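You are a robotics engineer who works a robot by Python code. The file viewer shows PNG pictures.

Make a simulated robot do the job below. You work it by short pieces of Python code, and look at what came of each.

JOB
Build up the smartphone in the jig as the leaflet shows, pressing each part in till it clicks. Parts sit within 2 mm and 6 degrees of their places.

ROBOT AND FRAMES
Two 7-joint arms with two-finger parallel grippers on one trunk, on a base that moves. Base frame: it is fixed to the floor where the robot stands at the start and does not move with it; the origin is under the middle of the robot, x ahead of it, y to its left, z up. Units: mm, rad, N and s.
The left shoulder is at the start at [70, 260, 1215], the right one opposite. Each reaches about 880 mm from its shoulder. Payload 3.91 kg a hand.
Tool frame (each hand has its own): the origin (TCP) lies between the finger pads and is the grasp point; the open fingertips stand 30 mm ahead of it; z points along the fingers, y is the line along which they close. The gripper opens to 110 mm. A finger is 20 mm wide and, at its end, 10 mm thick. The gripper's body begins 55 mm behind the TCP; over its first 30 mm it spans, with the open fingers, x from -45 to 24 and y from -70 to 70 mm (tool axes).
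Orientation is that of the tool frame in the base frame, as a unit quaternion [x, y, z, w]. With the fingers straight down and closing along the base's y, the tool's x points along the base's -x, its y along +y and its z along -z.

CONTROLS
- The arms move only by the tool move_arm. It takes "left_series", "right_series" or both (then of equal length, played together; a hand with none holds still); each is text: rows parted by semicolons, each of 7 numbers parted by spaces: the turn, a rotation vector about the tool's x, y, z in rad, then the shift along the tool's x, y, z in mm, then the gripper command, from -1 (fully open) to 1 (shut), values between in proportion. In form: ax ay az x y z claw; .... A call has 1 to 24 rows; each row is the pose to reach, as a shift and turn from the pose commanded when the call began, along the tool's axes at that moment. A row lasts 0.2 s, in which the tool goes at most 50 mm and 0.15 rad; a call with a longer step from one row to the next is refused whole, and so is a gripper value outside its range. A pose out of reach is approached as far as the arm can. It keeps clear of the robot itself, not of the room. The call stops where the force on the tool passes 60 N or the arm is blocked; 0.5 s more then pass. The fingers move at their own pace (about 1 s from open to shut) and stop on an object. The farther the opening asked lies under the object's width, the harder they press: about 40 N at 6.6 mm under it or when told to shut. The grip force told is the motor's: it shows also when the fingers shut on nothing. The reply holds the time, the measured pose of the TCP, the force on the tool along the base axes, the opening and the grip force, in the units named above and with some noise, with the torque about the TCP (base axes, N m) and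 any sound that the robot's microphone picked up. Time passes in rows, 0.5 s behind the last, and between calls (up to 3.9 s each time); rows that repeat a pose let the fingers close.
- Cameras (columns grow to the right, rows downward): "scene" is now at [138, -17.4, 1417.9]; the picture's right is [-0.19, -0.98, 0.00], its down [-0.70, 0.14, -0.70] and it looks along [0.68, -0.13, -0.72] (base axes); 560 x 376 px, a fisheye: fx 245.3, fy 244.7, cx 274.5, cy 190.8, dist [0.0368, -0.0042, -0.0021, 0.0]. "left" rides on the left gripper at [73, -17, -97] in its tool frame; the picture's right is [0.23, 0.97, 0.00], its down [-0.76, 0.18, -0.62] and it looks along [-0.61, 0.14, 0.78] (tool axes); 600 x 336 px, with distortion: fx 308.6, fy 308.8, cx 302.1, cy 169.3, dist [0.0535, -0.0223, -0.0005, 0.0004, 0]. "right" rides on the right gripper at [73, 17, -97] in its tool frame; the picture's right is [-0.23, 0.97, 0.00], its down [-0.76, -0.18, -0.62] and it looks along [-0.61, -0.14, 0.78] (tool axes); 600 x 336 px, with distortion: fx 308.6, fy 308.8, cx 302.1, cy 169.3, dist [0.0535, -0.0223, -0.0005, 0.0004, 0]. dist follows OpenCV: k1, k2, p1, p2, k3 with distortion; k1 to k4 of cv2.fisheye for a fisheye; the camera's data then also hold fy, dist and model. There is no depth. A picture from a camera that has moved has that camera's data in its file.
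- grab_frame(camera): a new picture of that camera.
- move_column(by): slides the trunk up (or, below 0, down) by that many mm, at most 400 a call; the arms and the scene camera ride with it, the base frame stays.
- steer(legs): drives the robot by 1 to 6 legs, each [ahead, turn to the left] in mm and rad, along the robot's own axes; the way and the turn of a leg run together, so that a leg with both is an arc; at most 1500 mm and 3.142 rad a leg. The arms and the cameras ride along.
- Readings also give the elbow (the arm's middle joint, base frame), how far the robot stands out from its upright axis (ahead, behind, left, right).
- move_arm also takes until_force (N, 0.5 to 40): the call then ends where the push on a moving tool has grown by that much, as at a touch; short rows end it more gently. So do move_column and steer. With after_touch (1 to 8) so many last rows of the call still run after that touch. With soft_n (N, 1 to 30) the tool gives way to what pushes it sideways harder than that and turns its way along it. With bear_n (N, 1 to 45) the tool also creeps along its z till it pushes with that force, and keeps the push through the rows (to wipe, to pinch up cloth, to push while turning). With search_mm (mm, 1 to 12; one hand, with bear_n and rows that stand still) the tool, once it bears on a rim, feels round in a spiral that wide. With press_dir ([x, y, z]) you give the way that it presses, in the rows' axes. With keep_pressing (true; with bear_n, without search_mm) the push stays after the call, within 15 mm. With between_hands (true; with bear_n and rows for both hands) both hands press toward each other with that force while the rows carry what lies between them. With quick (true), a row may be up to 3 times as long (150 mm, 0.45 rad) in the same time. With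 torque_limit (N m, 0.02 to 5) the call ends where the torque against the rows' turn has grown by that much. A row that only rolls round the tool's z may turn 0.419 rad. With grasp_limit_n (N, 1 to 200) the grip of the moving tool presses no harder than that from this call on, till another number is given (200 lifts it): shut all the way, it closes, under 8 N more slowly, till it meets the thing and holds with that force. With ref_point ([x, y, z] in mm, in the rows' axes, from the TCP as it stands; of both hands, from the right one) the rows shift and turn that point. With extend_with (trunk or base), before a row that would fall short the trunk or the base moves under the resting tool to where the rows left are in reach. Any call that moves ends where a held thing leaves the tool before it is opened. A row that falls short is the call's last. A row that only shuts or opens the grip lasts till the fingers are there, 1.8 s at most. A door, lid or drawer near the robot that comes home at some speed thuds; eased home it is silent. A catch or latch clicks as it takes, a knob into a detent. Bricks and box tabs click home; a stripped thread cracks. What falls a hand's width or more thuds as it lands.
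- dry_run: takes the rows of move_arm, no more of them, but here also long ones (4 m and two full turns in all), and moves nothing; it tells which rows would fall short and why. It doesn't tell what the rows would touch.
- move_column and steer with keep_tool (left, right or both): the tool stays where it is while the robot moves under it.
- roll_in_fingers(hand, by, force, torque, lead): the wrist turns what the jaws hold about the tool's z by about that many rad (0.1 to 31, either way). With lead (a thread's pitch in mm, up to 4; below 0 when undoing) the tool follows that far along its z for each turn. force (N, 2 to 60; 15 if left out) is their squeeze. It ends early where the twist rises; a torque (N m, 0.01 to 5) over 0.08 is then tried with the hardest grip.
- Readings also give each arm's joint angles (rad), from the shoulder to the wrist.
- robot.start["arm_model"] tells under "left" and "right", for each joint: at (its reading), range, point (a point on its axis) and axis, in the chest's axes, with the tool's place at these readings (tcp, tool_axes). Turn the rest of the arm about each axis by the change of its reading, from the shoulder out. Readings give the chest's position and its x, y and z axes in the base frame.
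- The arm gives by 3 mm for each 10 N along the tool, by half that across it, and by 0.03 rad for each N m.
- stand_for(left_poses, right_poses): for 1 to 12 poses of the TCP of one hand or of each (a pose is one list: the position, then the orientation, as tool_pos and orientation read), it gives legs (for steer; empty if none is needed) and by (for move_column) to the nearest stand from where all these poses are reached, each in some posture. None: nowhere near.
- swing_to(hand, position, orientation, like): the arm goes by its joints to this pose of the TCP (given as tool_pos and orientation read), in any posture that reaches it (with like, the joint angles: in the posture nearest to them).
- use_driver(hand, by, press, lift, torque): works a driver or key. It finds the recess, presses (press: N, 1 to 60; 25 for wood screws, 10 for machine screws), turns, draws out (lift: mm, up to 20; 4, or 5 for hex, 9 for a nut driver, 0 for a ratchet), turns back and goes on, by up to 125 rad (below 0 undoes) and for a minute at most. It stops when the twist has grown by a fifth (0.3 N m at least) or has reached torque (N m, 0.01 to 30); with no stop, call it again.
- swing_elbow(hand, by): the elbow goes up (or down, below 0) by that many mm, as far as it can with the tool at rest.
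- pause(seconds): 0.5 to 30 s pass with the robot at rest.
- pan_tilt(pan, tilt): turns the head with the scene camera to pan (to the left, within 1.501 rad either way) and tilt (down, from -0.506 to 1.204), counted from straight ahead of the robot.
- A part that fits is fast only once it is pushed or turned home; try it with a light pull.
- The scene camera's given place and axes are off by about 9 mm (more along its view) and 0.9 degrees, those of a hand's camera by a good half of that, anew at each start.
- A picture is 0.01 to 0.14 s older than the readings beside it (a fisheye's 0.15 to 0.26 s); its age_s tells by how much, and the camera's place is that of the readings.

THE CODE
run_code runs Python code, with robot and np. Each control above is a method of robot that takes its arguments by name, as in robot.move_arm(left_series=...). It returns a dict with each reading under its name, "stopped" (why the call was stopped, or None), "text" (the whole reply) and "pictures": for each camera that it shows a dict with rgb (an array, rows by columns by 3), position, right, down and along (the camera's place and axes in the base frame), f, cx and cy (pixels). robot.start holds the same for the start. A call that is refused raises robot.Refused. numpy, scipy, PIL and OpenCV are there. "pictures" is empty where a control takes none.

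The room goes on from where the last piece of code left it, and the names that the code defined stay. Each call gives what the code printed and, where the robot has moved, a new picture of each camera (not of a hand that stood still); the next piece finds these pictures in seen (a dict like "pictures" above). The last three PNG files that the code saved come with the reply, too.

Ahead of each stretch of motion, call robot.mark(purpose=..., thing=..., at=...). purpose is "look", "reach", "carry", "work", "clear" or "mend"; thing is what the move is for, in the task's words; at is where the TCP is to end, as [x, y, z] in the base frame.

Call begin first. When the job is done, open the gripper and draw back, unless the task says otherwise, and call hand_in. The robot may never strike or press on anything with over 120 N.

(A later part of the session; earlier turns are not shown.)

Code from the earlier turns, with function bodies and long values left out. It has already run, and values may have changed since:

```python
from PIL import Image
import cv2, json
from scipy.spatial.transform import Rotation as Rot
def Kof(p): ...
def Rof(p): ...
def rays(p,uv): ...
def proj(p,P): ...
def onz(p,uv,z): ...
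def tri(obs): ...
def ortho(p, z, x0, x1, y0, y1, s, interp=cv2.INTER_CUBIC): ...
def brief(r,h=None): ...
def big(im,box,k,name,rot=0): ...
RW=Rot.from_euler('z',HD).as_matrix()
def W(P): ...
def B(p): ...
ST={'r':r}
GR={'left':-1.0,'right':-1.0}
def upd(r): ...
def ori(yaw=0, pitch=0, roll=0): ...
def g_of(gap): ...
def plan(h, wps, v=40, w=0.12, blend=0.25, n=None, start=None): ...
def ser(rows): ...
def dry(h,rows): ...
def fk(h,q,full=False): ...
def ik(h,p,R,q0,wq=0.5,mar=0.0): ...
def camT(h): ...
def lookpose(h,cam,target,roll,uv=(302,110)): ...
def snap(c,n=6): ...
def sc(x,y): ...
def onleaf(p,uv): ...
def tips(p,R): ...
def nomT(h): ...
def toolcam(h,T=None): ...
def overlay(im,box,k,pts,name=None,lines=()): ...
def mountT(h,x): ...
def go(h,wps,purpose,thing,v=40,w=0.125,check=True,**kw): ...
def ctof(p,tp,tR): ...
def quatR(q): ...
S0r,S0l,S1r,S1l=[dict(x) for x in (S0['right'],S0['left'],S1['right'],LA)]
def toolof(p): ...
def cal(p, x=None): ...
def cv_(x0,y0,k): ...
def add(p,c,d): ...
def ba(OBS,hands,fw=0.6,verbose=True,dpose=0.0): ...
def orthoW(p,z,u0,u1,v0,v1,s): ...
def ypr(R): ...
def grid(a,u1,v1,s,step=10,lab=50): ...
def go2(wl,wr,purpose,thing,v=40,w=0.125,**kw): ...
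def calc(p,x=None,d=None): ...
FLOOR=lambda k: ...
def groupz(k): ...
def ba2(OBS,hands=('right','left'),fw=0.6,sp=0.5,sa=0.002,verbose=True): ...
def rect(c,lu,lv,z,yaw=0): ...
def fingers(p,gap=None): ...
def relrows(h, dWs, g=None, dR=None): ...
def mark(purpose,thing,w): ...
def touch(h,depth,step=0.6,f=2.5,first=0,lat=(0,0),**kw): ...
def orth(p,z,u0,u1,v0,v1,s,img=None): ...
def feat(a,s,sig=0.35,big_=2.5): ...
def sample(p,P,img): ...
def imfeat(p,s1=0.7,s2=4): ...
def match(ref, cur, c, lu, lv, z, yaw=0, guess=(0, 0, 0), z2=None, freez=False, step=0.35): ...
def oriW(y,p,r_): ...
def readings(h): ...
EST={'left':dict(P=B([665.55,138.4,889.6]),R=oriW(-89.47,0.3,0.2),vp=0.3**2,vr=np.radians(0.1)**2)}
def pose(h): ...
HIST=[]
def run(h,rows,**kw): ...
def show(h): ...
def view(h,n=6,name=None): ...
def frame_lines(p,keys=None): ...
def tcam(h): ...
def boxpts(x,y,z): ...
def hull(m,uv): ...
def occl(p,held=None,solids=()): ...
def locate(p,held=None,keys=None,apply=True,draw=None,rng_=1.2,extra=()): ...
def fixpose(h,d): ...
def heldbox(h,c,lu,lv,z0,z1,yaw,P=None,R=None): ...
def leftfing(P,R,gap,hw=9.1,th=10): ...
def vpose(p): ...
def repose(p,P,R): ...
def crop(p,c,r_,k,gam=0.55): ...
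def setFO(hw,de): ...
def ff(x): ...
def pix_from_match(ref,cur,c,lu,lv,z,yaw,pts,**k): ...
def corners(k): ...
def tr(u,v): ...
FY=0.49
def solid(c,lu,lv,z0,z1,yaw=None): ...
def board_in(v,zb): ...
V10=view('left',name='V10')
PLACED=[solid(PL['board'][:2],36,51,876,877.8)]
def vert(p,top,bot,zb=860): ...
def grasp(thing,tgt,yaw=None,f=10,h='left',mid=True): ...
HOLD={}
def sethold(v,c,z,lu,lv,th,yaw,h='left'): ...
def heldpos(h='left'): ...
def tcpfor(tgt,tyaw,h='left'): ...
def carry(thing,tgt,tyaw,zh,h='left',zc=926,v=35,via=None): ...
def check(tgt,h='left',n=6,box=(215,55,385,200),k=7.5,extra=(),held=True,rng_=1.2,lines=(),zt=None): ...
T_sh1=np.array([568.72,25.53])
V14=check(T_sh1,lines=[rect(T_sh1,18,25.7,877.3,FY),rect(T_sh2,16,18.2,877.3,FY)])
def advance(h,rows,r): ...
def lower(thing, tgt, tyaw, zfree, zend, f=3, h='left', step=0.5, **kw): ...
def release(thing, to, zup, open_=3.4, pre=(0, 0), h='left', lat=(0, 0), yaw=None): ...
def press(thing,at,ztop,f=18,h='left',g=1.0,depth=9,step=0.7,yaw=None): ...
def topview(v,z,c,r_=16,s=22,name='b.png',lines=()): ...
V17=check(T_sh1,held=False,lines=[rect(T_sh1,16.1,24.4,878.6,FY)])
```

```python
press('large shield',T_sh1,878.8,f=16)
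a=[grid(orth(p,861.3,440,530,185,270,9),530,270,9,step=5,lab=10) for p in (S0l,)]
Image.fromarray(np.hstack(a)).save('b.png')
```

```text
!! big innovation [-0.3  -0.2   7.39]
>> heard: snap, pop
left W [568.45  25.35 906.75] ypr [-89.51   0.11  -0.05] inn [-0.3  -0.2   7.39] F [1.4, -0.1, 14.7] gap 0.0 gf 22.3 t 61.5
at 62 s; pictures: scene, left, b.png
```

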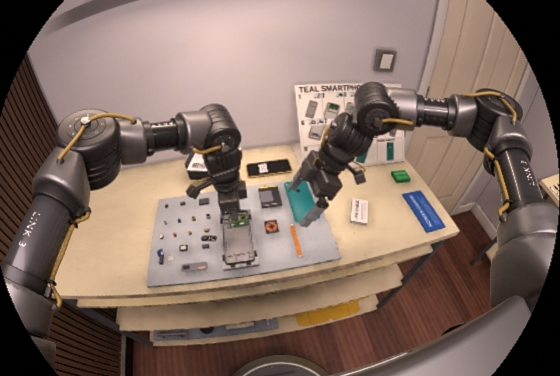

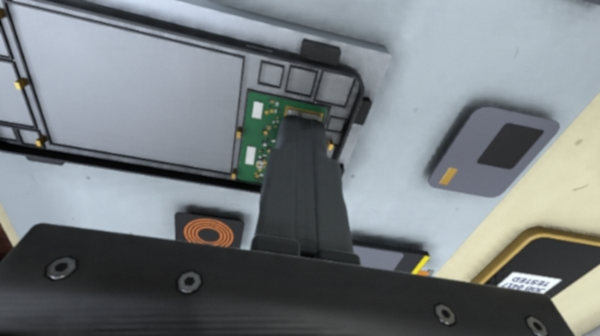

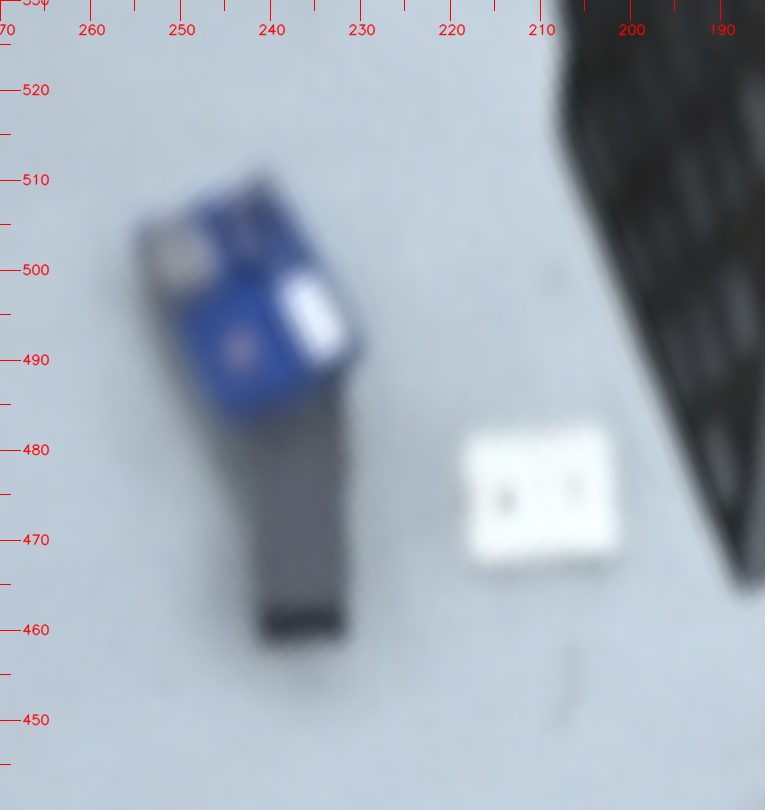

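```python
print(ST['text'])
V18=view('left',name='V18'); R6=view('right',6,name='R6')
a=np.clip((V18['f32']/255)**0.7*255,0,255).astype(np.uint8); big(a,(230,70,370,200),9,'a.png')
a=np.clip((R6['f32']/255)**0.6*255,0,255).astype(np.uint8); big(a,(230,105,320,180),15,'b.png',2)
```

```text
time_s: 61.5
left_tool_pos: [721.7, -187.6, 906.7]
left_orientation: [0.826, 0.564, -0.001, 0.003]
left_wrist_force: [1.4, -0.1, 14.7]
left_moment: [-0.02, 0.02, 0.01]
left_finger_gap: 0.0
left_grasp_force: 22.3
left_joint angles: [1.679, -0.037, -1.974, 1.236, -1.213, 0.23, 1.302]
left_elbow: [679.8, 37.0, 1243.3]
right_tool_pos: [604.3, -328.7, 984.0]
right_orientation: [-0.545, 0.803, 0.135, 0.199]
right_wrist_force: [-0.1, -0.2, 0.2]
right_moment: [-0.01, -0.04, 0.02]
right_finger_gap: 110.3
right_grasp_force: 0.1
right_joint angles: [1.742, 0.665, -1.826, 1.878, -0.923, 0.244, 1.281]
right_elbow: [365.8, -578.0, 1259.4]
left joints allow a turn about the tool's z of: [4.712, -1.745]
trunk travel left (down, up): [-724.0, 216.0]
robot x, y, heading: [183.2, -1.5, -0.378]
stands out: [626.0, 284.0, 323.0, 542.0]
chest position: [181.7, -0.1, 1214.0]
chest axes: [[0.9292, -0.3695, 0.0012], [0.3695, 0.9293, 0.0], [-0.0011, 0.0005, 1.0]]
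head pan, tilt: [-0.195, 0.801]
heard: snap, pop
at 62 s; pictures: a.png, b.png
```

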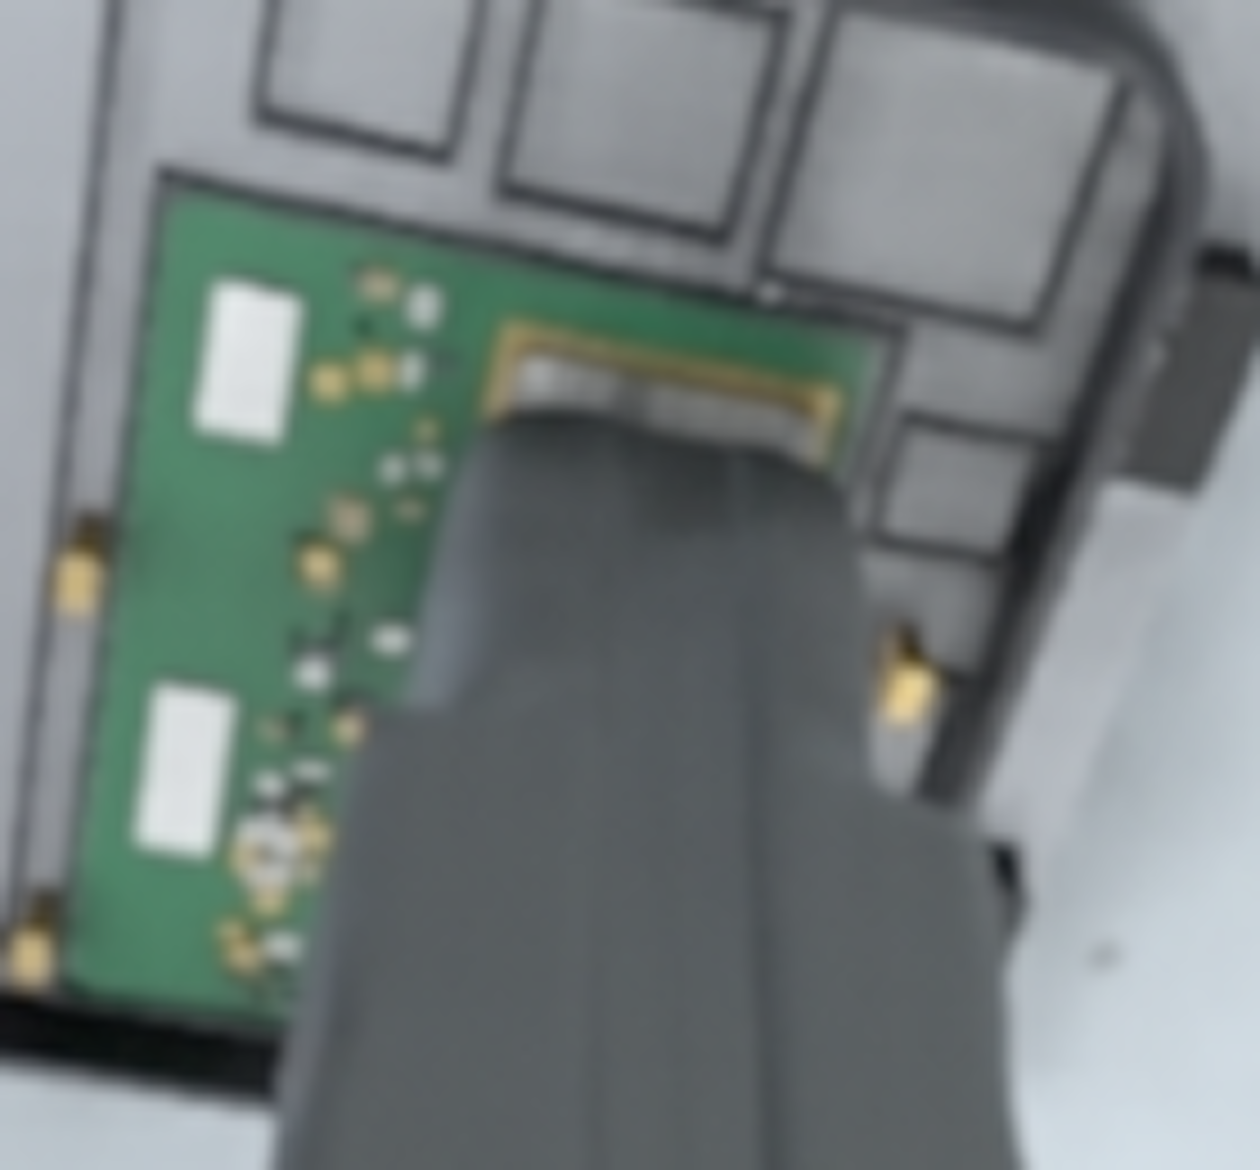

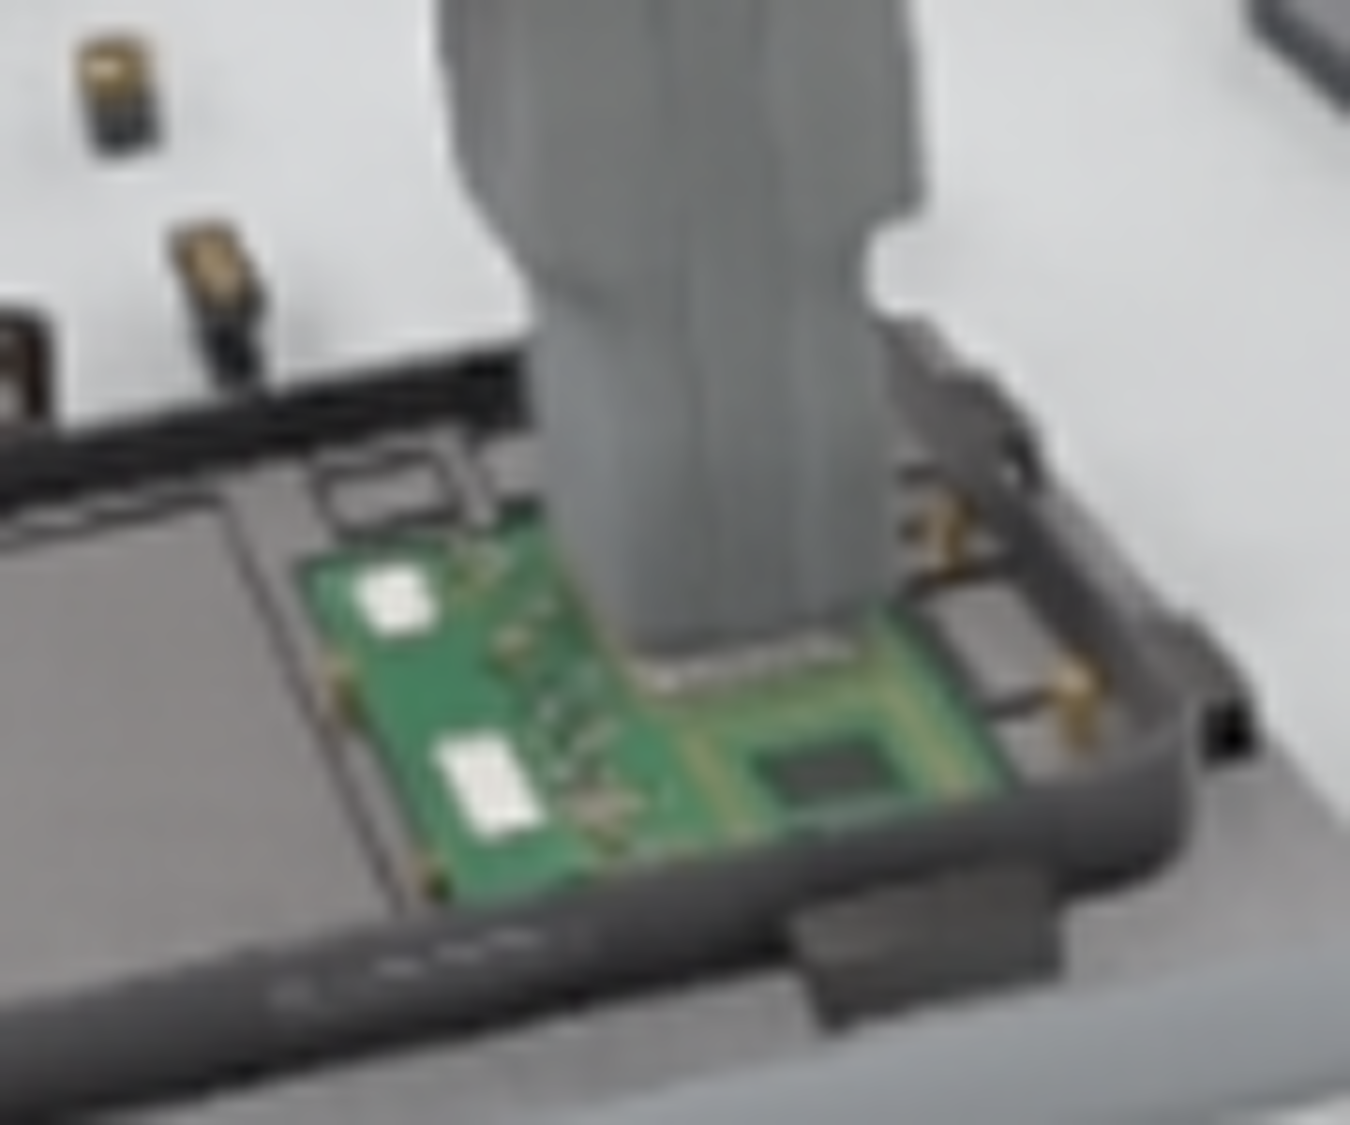

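```python
locate(V18,None,apply=False,rng_=1.8); print(W(vpose(V18)[0]),ypr(vpose(V18)[1]))
EST['left']['P']=B([568.72,25.5,900.1])
def rawrun(h,rows,**kw):
    r=robot.move_arm(**{h+'_series':ser(rows)},**kw); upd(r); GR[h]=float(rows[-1][6]); e=EST[h]
    e['P']=e['P']+e['R']@rows[-1][3:6]; e['R']=e['R']@Rot.from_rotvec(rows[-1][:3]).as_matrix()
    print('heard:',r.get('heard'),'F',r[h+'_wrist_force'],'read',W(r[h+'_tool_pos']),'cmd',W(e['P']),r['stopped']); return r
mark('work','large shield',[568.7,25.5,905])
rawrun('left',relrows('left',[[0,0,z] for z in (1,2,3,4,4.5,4.5,4.5)]))
V19=view('left',name='V19'); repose(V19,B([568.5,25.4,908]),pose('left')[1]); locate(V19,None,apply=False,rng_=1.8); print(W(vpose(V19)[0]),ypr(vpose(V19)[1]))
```

```text
locate n 140 (u 65 ) rms 0.08 d [0.33 0.04 1.13] [-0.07 -0.21  0.02]
[568.78  25.38 907.88] [-89.48   0.04   0.16]
heard: None F [1.2, -1.0, 8.8] read [569.13  25.33 907.  ] cmd [568.72  25.5  904.6 ] None
locate n 142 (u 67 ) rms 0.08 d [0.19 0.11 0.2 ] [-0.07 -0.14 -0.02]
[568.69  25.51 908.2 ] [-89.52   0.03   0.09]
at 63 s; pictures: scene
```

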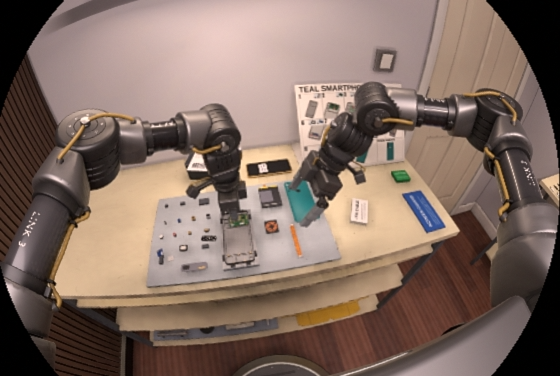

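```python
mark('mend','large shield',[568.7,36.6,911])
g=g_of(18.6)
rawrun('left',relrows('left',[[0,0,4],[0,1,8],[0,5,10],[0,10,9.5],[0,11.2,8],[0,11.2,7]],g=[1,1,g,g,g,g]))
V20=check(T_sh1,held=False,lines=[rect(T_sh1,16.1,24.4,878.6,FY)]); topview(V20,878.6,T_sh1,lines=[rect(T_sh1,16.1,24.4,878.6,FY)]);
```

```text
heard: None F [-0.2, 0.7, 1.6] read [569.5  38.5 911.3] cmd [568.72  36.7  911.6 ] None
locate n 111 (u 54 ) rms 0.08 d [0.69 0.92 0.63] [-0.02  0.01  0.01]
left W [569.41  37.62 912.23] ypr [-89.49   0.09  -0.06] inn [-0.3  -0.2   7.39] F [-0.2, 0.7, 1.6] gap 18.9 gf 0.1 t 64.5
at 64 s; pictures: scene, left, a.png, b.png
```

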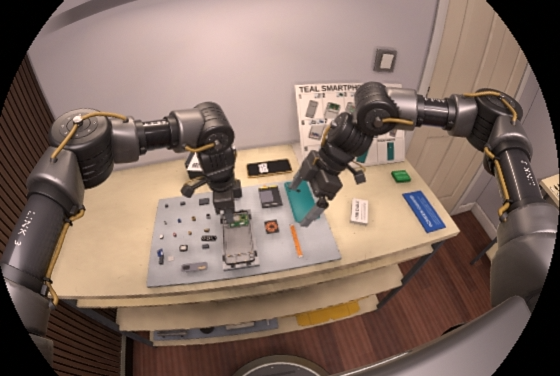

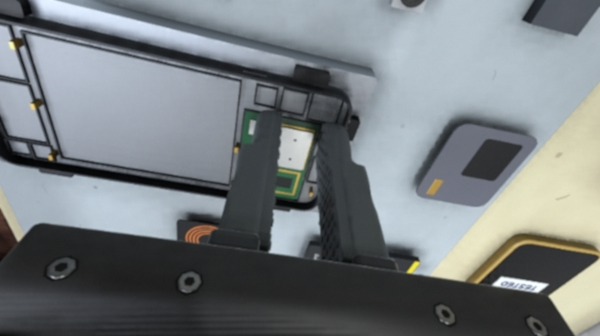

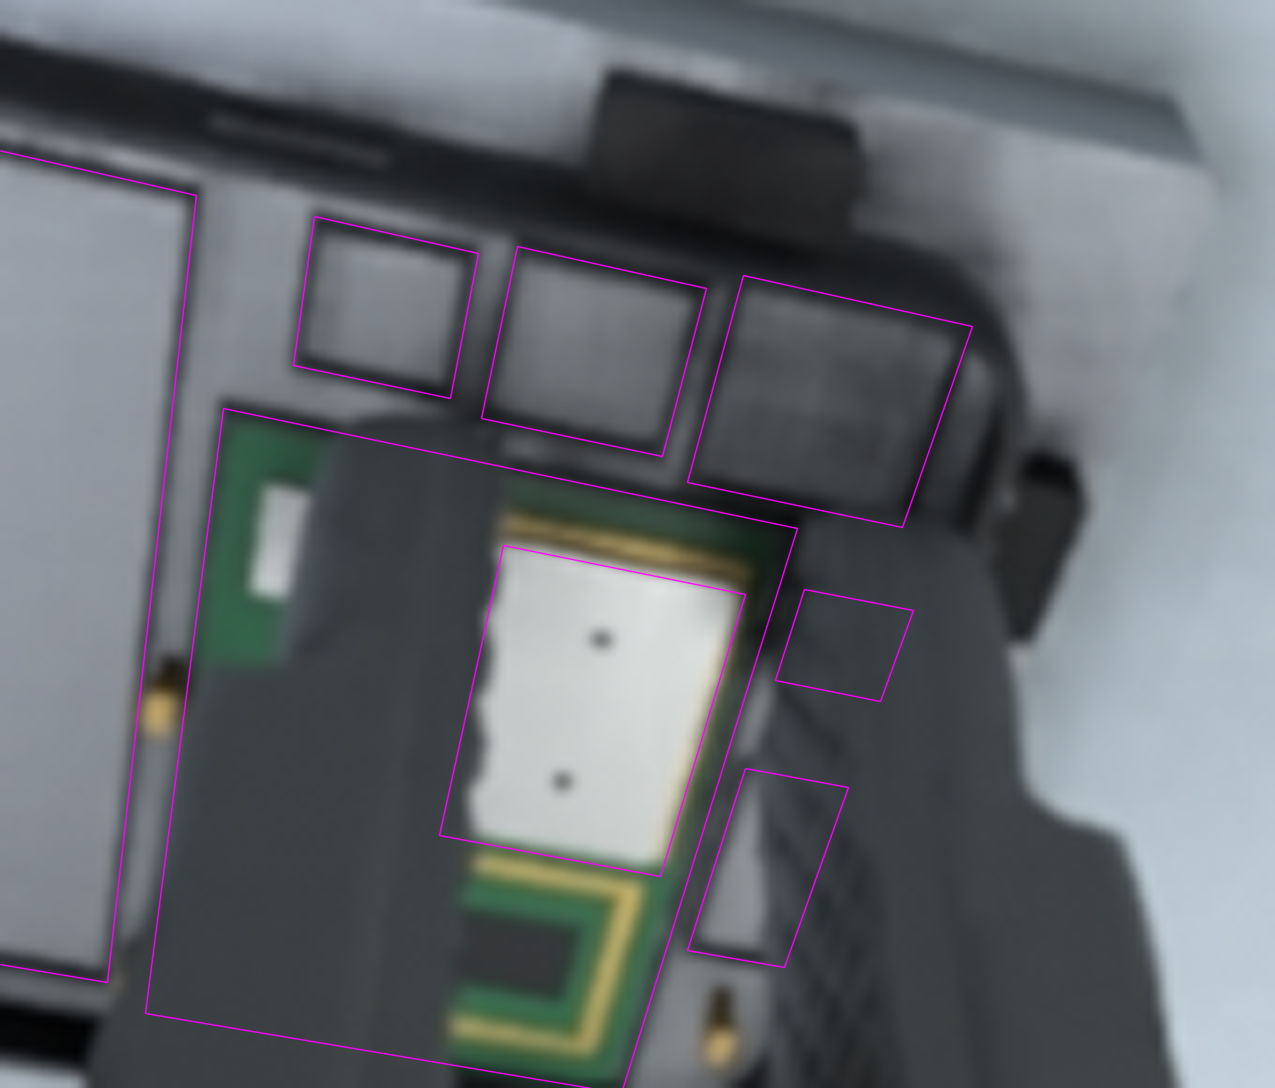

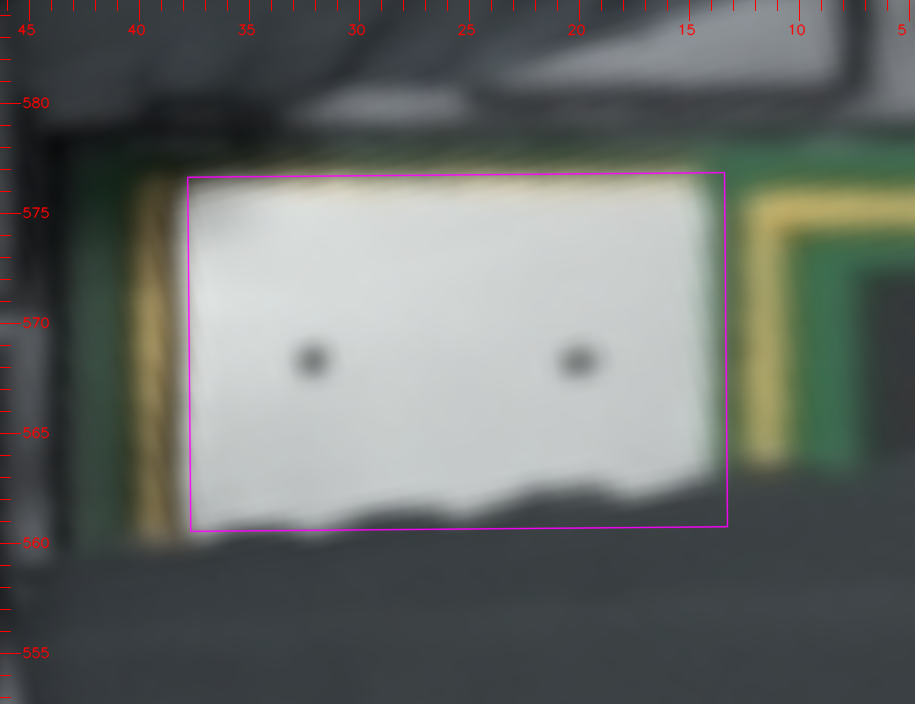

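```python
for v in (V10,V14,V17,V18,V20):
    print(v['name'],match(V17,v,(548,34),7,11,877.3))
mark('mend','large shield',[568,36.9,907.6])
run('left',relrows('left',[[-1.5,-.7,.6],[-1.5,-.7,-1.5]]+[[-1.5,-.7,-z] for z in np.arange(2.5,7.5,.5)]),until_force=3); show('left')
V21=view('left',4,name='V21'); locate(V21,None); show('left')
```

```text
V10 (array([-0.26, -0.56,  0.12]), np.float64(0.9895742801728917))
None (array([-0.17, -0.02, -2.38]), np.float64(0.916089685823059))
None (array([0., 0., 0.]), np.float64(1.0))
V18 (array([-0.2 ,  0.23,  0.69]), np.float64(0.990628462991198))
None (array([-0.8 ,  0.25,  0.33]), np.float64(0.7867699500645977))
>> heard: snap
left W [567.67  36.81 906.67] ypr [-89.52   0.04  -0.08] inn [-1.26 -0.54  0.04] F [0.4, 0.4, 1.5] gap 18.8 gf 0.1 t 67.3 STOP stopped in row 12 (left hand): the force on the tool changed
locate n 86 (u 53 ) rms 0.08 d [ 0.13 -0.28  1.14] [ 0.02 -0.01  0.01]
left W [567.8   36.53 907.81] ypr [-89.52   0.06  -0.07] inn [-1.26 -0.54  0.04] F [0.4, 0.4, 1.5] gap 18.8 gf 0.1 t 67.3 STOP stopped in row 12 (left hand): the force on the tool changed
at 67 s; pictures: scene, left
```

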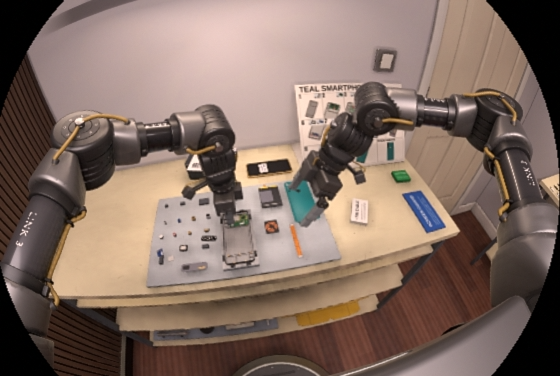

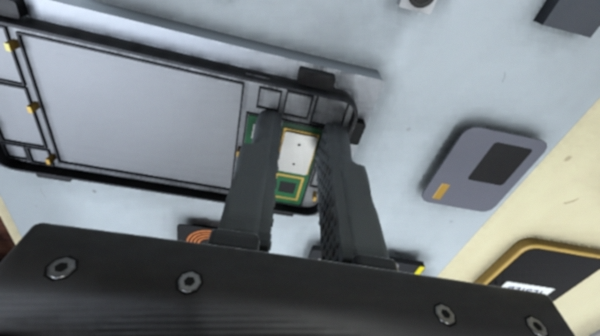

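```python
mark('work','large shield',[568.3,36.5,911])
run('left',relrows('left',[[.4,0,-.3],[.4,0,-.3],[.4,0,-.3]],g=[GR['left'],GR['left'],1]),grasp_limit_n=1.5); show('left')
r2=run('left',relrows('left',[[0,0,z] for z in (0.7,1.4,2.1,2.8,3.5,4.2,4.2)])); show('left')
V22=check(T_sh1,held=False,lines=[rect(T_sh1,16.1,24.4,878.6,FY)]); topview(V22,878.6,T_sh1,lines=[rect(T_sh1,16.1,24.4,878.6,FY)]);
```

```text
left W [568.17  36.55 907.38] ypr [-89.55   0.03  -0.05] inn [-0.15  0.09 -0.78] F [2.8, -1.6, -0.9] gap 15.6 gf 4.7 t 68.8 
left W [568.15  36.89 908.49] ypr [-89.59   0.01  -0.05] inn [-0.08  1.3  -0.46] F [0.0, 0.1, 0.6] gap 2.4 gf 0.0 t 70.4 STOP stopped in row 6 (left hand): the held thing left the tool; 
locate n 98 (u 62 ) rms 0.08 d [-0.52 -0.26  1.11] [ 0.04 -0.02 -0.  ]
left W [567.64  36.62 909.6 ] ypr [-89.59   0.05  -0.02] inn [-0.08  1.3  -0.46] F [0.0, 0.1, 0.6] gap 2.4 gf 0.0 t 70.4 STOP stopped in row 6 (left hand): the held thing left the tool;
at 70 s; pictures: scene, left, a.png, b.png
```

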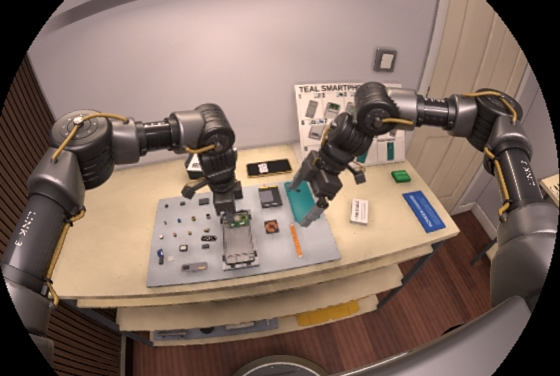

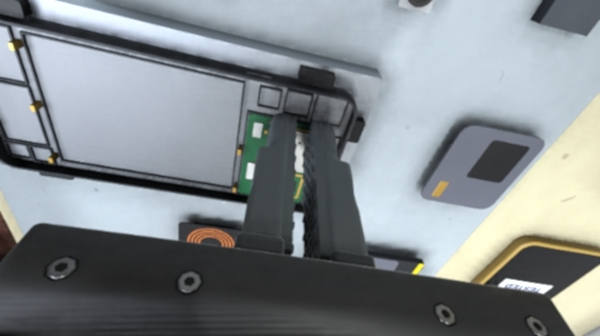

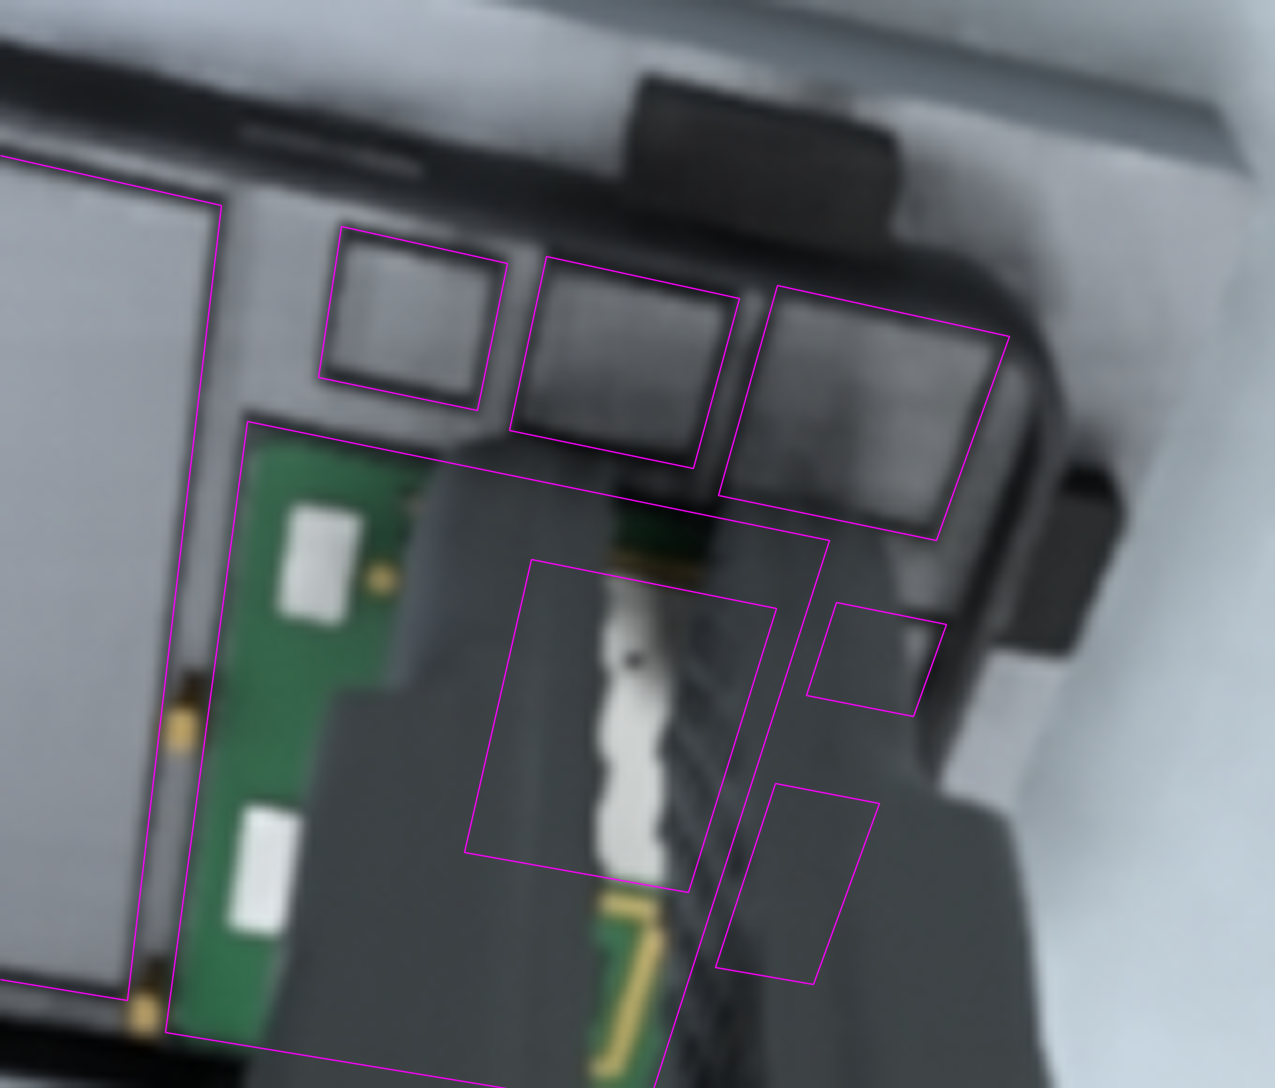

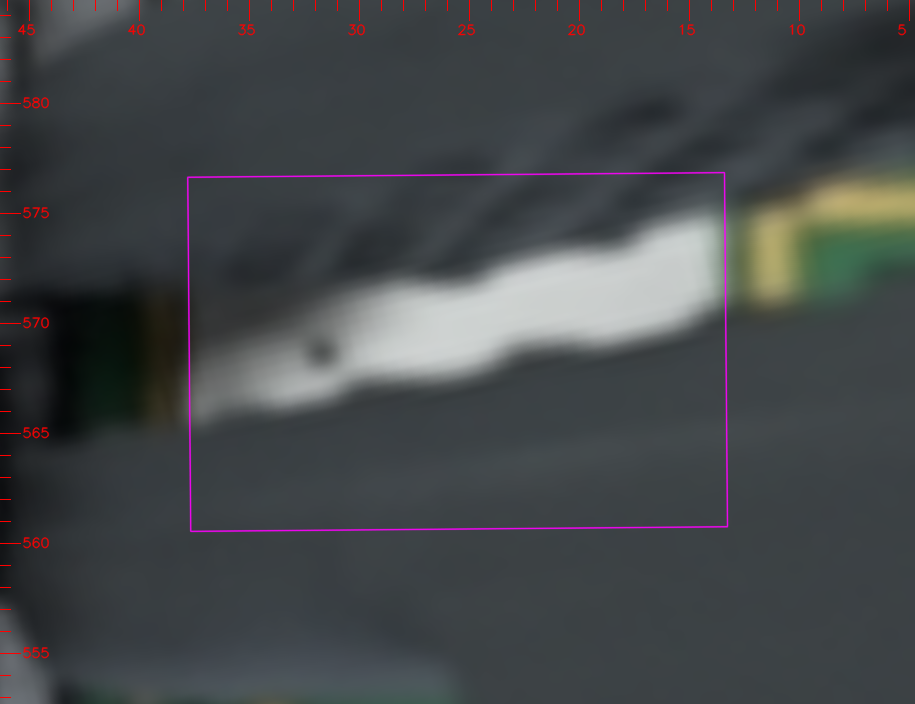

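```python
go('left',[(B([567.6,38,926]),None,None),(B([482,198,928]),ori(-86),g_of(24)),(B([475,209.8,903]),None,None)],'reach','small shield',v=35,grasp_limit_n=10)
V23=view('left',name='V23')
topview(V23,861.3,(475,210),r_=20,s=18)
big(V23['rgb'],(200,20,400,200),6.5,'a.png')
```

```text
left W [474.53 210.67 902.63] ypr [-86.07  -0.18  -0.07] inn [-0.7   1.31 -0.55] F [-0.3, -0.1, 0.3] gap 23.9 gf 0.2 t 72.8
at 73 s; pictures: scene, left, b.png, a.png
```

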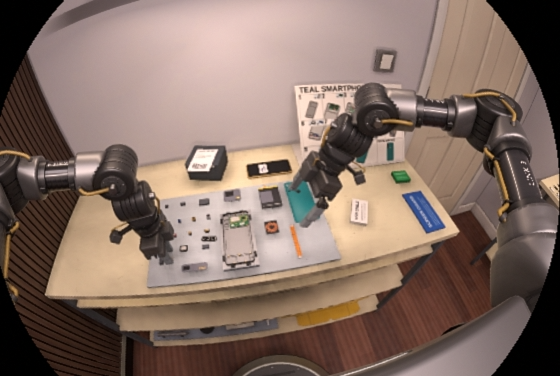

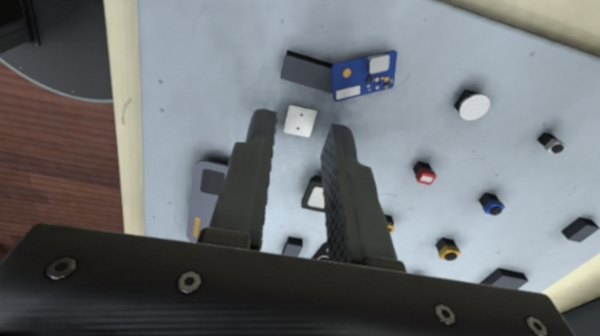

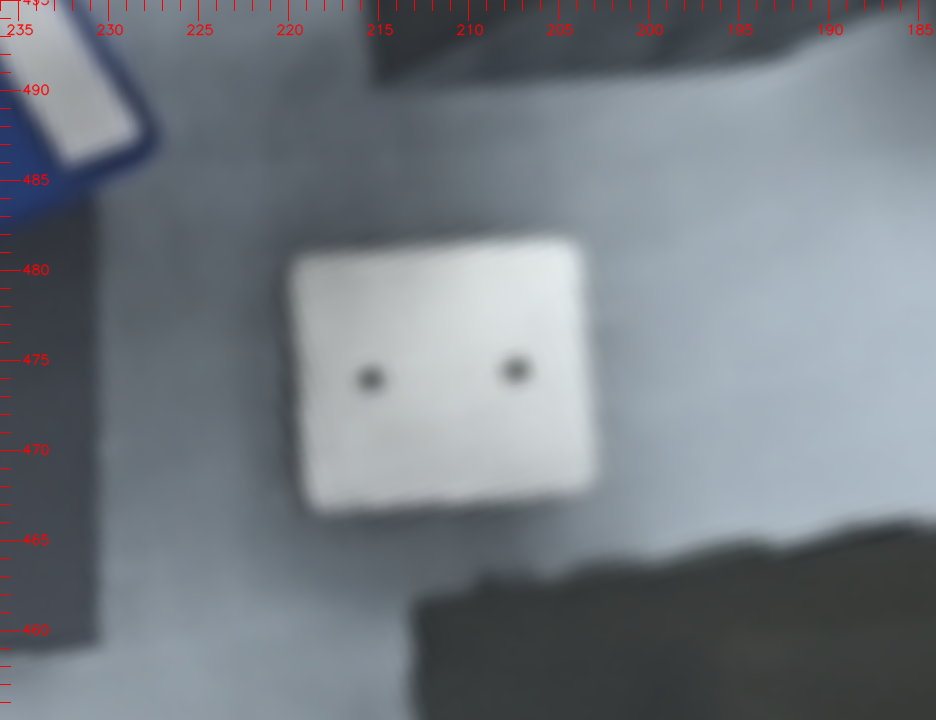

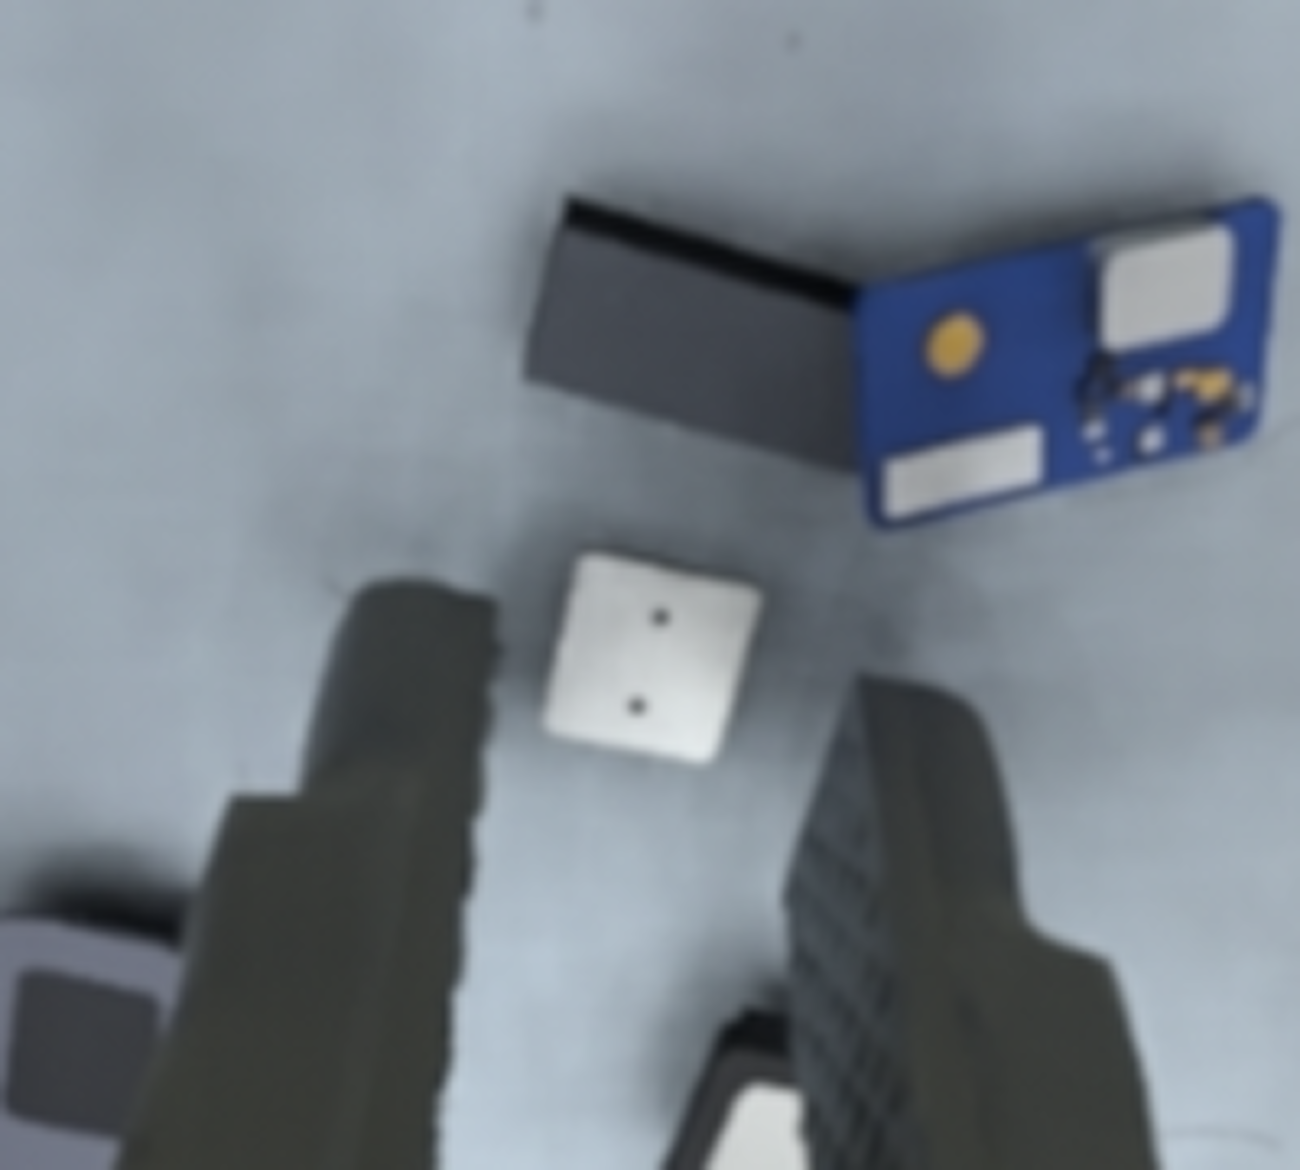

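```python
def touch_at(thing,uv,zfree,zend,yaw=None,f=2.5,h='left',step=0.5,purpose='reach'):
    P,R=pose(h); lat=np.array(uv[:2])-W(P)[:2]; z0=W(P)[2]-30
    rv=np.zeros(3) if yaw is None else RW.T@Rot.from_matrix(oriW(yaw,0,0)@R.T).as_rotvec()
    zs=list(np.linspace(z0,zfree,max(2,int(np.ceil((z0-zfree)/4))+1))[1:]); zs+=list(np.arange(zfree-step,zend-1e-6,-step)); zs=zs[:24]
    mark(purpose,thing,[*uv[:2],zend+33]); r=run(h,relrows(h,[[lat[0],lat[1],z-z0] for z in zs],dR=[rv]*len(zs)),until_force=f); show(h); return r
def shut(h='left',dz=0.,f=10):
    g0=GR[h]; r=run(h,relrows(h,[[0,0,dz],[0,0,dz]],g=[g0,1.0]),grasp_limit_n=f); show(h); return r
touch_at('small shield',(474.2,211.4),863,855.5,yaw=-86.3)
if ST['stopped']:
    shut(dz=0.3)
    V24=view('left',name='V24'); zt=W(pose('left')[0])[2]-30+1.2
    topview(V24,zt,(474,211),r_=14,s=24); print(zt)
```

```text
left W [474.57 211.35 889.38] ypr [-86.39   0.1   -0.04] inn [ 0.79 -0.11 -0.52] F [-1.1, 1.4, 0.7] gap 23.9 gf 0.0 t 75.4 STOP stopped in row 10 (left hand): the force on the tool changed
left W [474.94 211.32 889.46] ypr [-86.43   0.15  -0.06] inn [ 0.93 -0.07 -0.57] F [-0.4, 0.1, 0.6] gap 13.4 gf 6.1 t 76.7 
860.6571742400785
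at 77 s; pictures: scene, left, b.png
```

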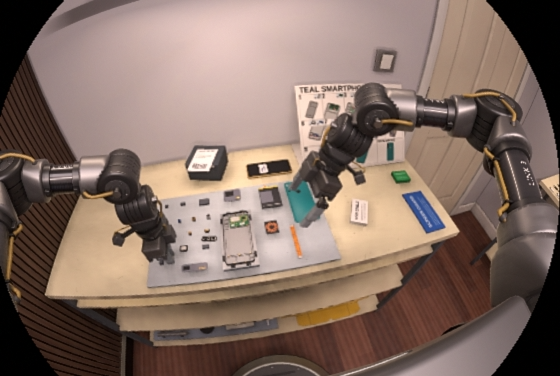

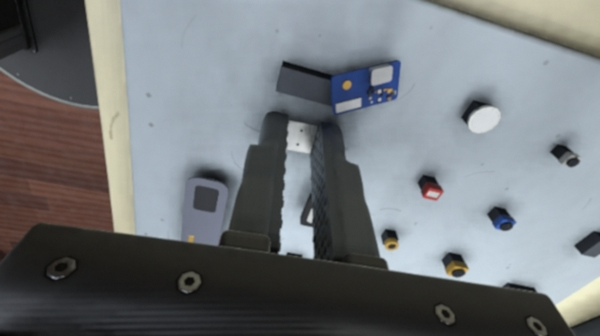

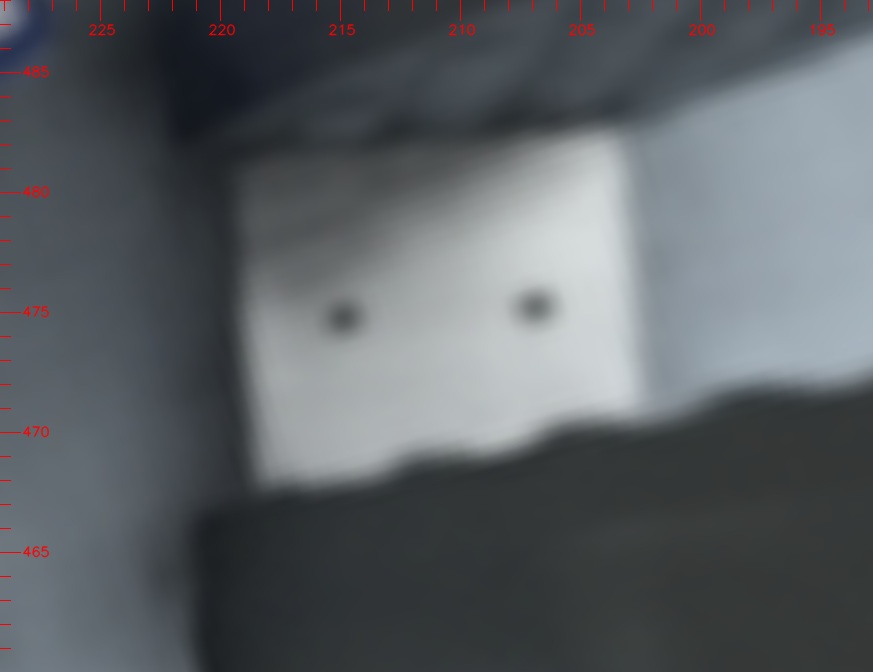

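```python
sethold(V24,(475.0,210.9),zt,14.1,16.4,1.3,3.5)
T_sh2=np.array([568.7,1.55])
carry('small shield',T_sh2,FY,914.5)
V25=check(T_sh2,lines=[rect(T_sh2,16,18.2,877.3,FY)])
```

```text
in hand [-0.5   0.07 28.8 ] rel yaw 89.93
left W [568.09   3.13 915.86] ypr [-89.38  -0.08   0.17] inn [-0.78  1.56  1.94] F [-0.8, 0.1, 0.5] gap 13.4 gf 6.7 t 79.2 
locate n 105 (u 55 ) rms 0.12 d [-0.01 -0.48  1.26] [-0.03 -0.03  0.17]
left W [568.08   2.65 917.11] ypr [-89.21  -0.11   0.2 ] inn [-0.78  1.56  1.94] F [-0.8, 0.1, 0.5] gap 13.4 gf 6.7 t 79.2 
held [568.26   2.1  888.32] yaw 0.72 err [-0.44  0.55]
at 79 s; pictures: scene, left, a.png
```

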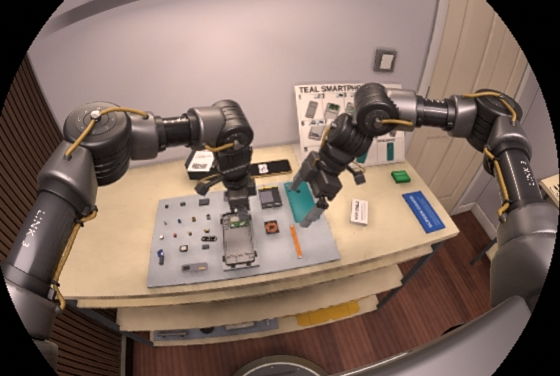

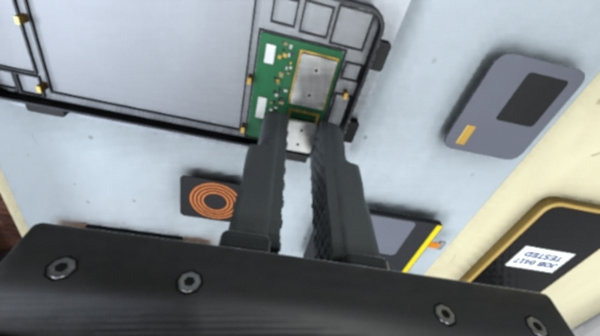

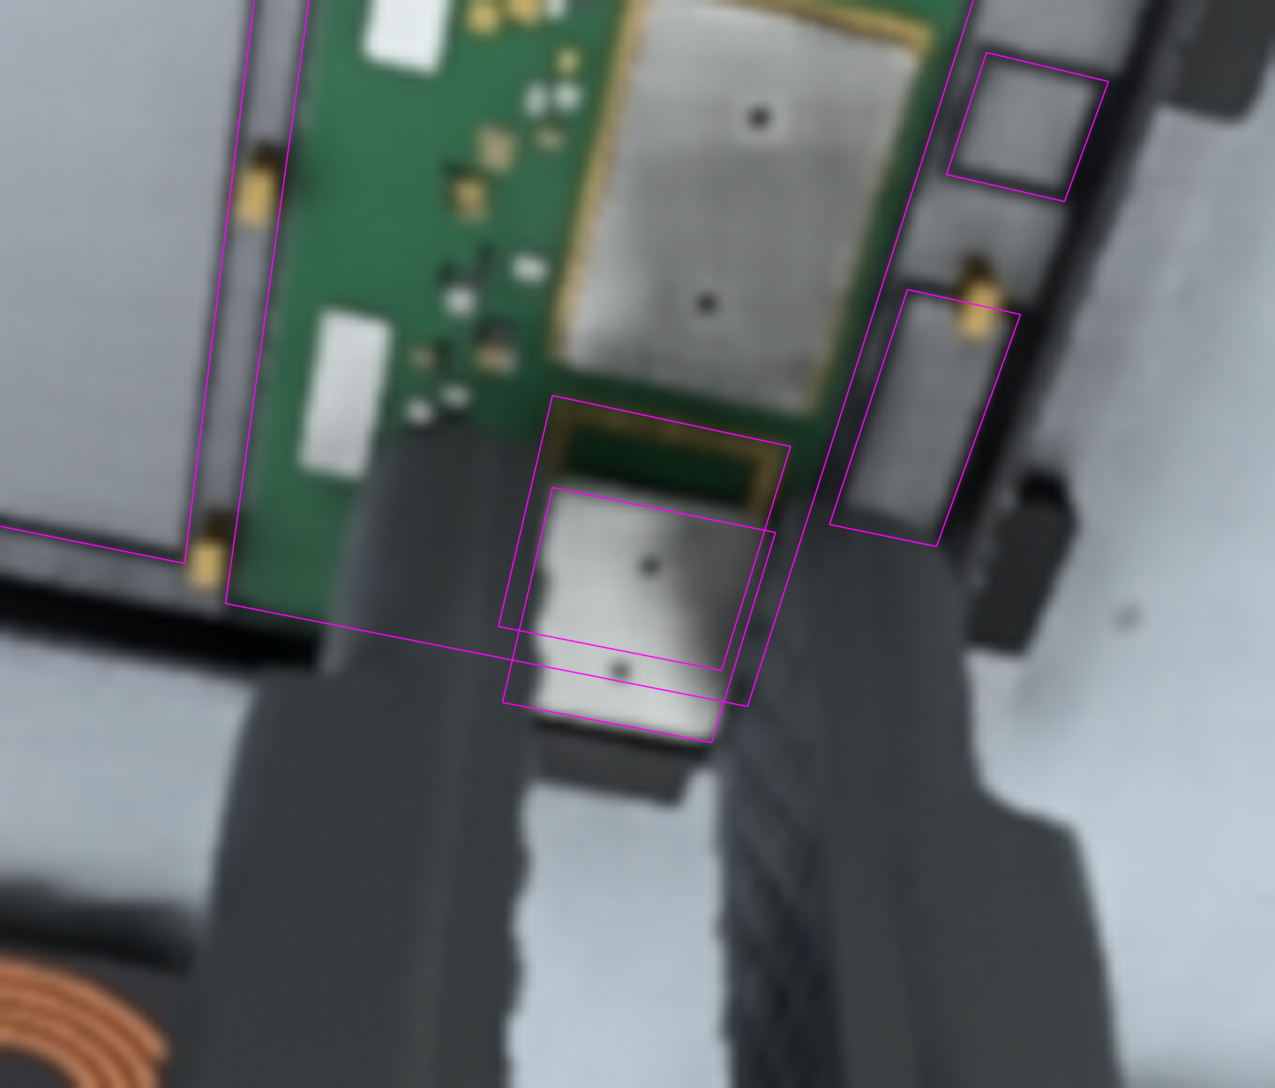

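```python
lower('small shield',T_sh2,FY,883,874)
V26=check(T_sh2,lines=[rect(T_sh2,16,18.2,877.3,FY)])
```

```text
left W [568.55   2.   910.08] ypr [-89.42  -0.03   0.06] inn [-0.39 -0.22 -0.31] F [-0.1, 0.3, 0.3] gap 13.4 gf 6.0 t 81.5 STOP stopped in row 9 (left hand): the force on the tool changed 
locate n 109 (u 52 ) rms 0.12 d [ 0.59 -0.71  0.67] [-0.05 -0.2   0.27]
left W [569.15   1.29 910.75] ypr [-89.15  -0.08   0.26] inn [-0.39 -0.22 -0.31] F [-0.1, 0.3, 0.3] gap 13.4 gf 6.0 t 81.5 STOP stopped in row 9 (left hand): the force on the tool changed 
held [569.35   0.76 881.95] yaw 0.78 err [ 0.65 -0.79]
at 82 s; pictures: scene, left, a.png
```

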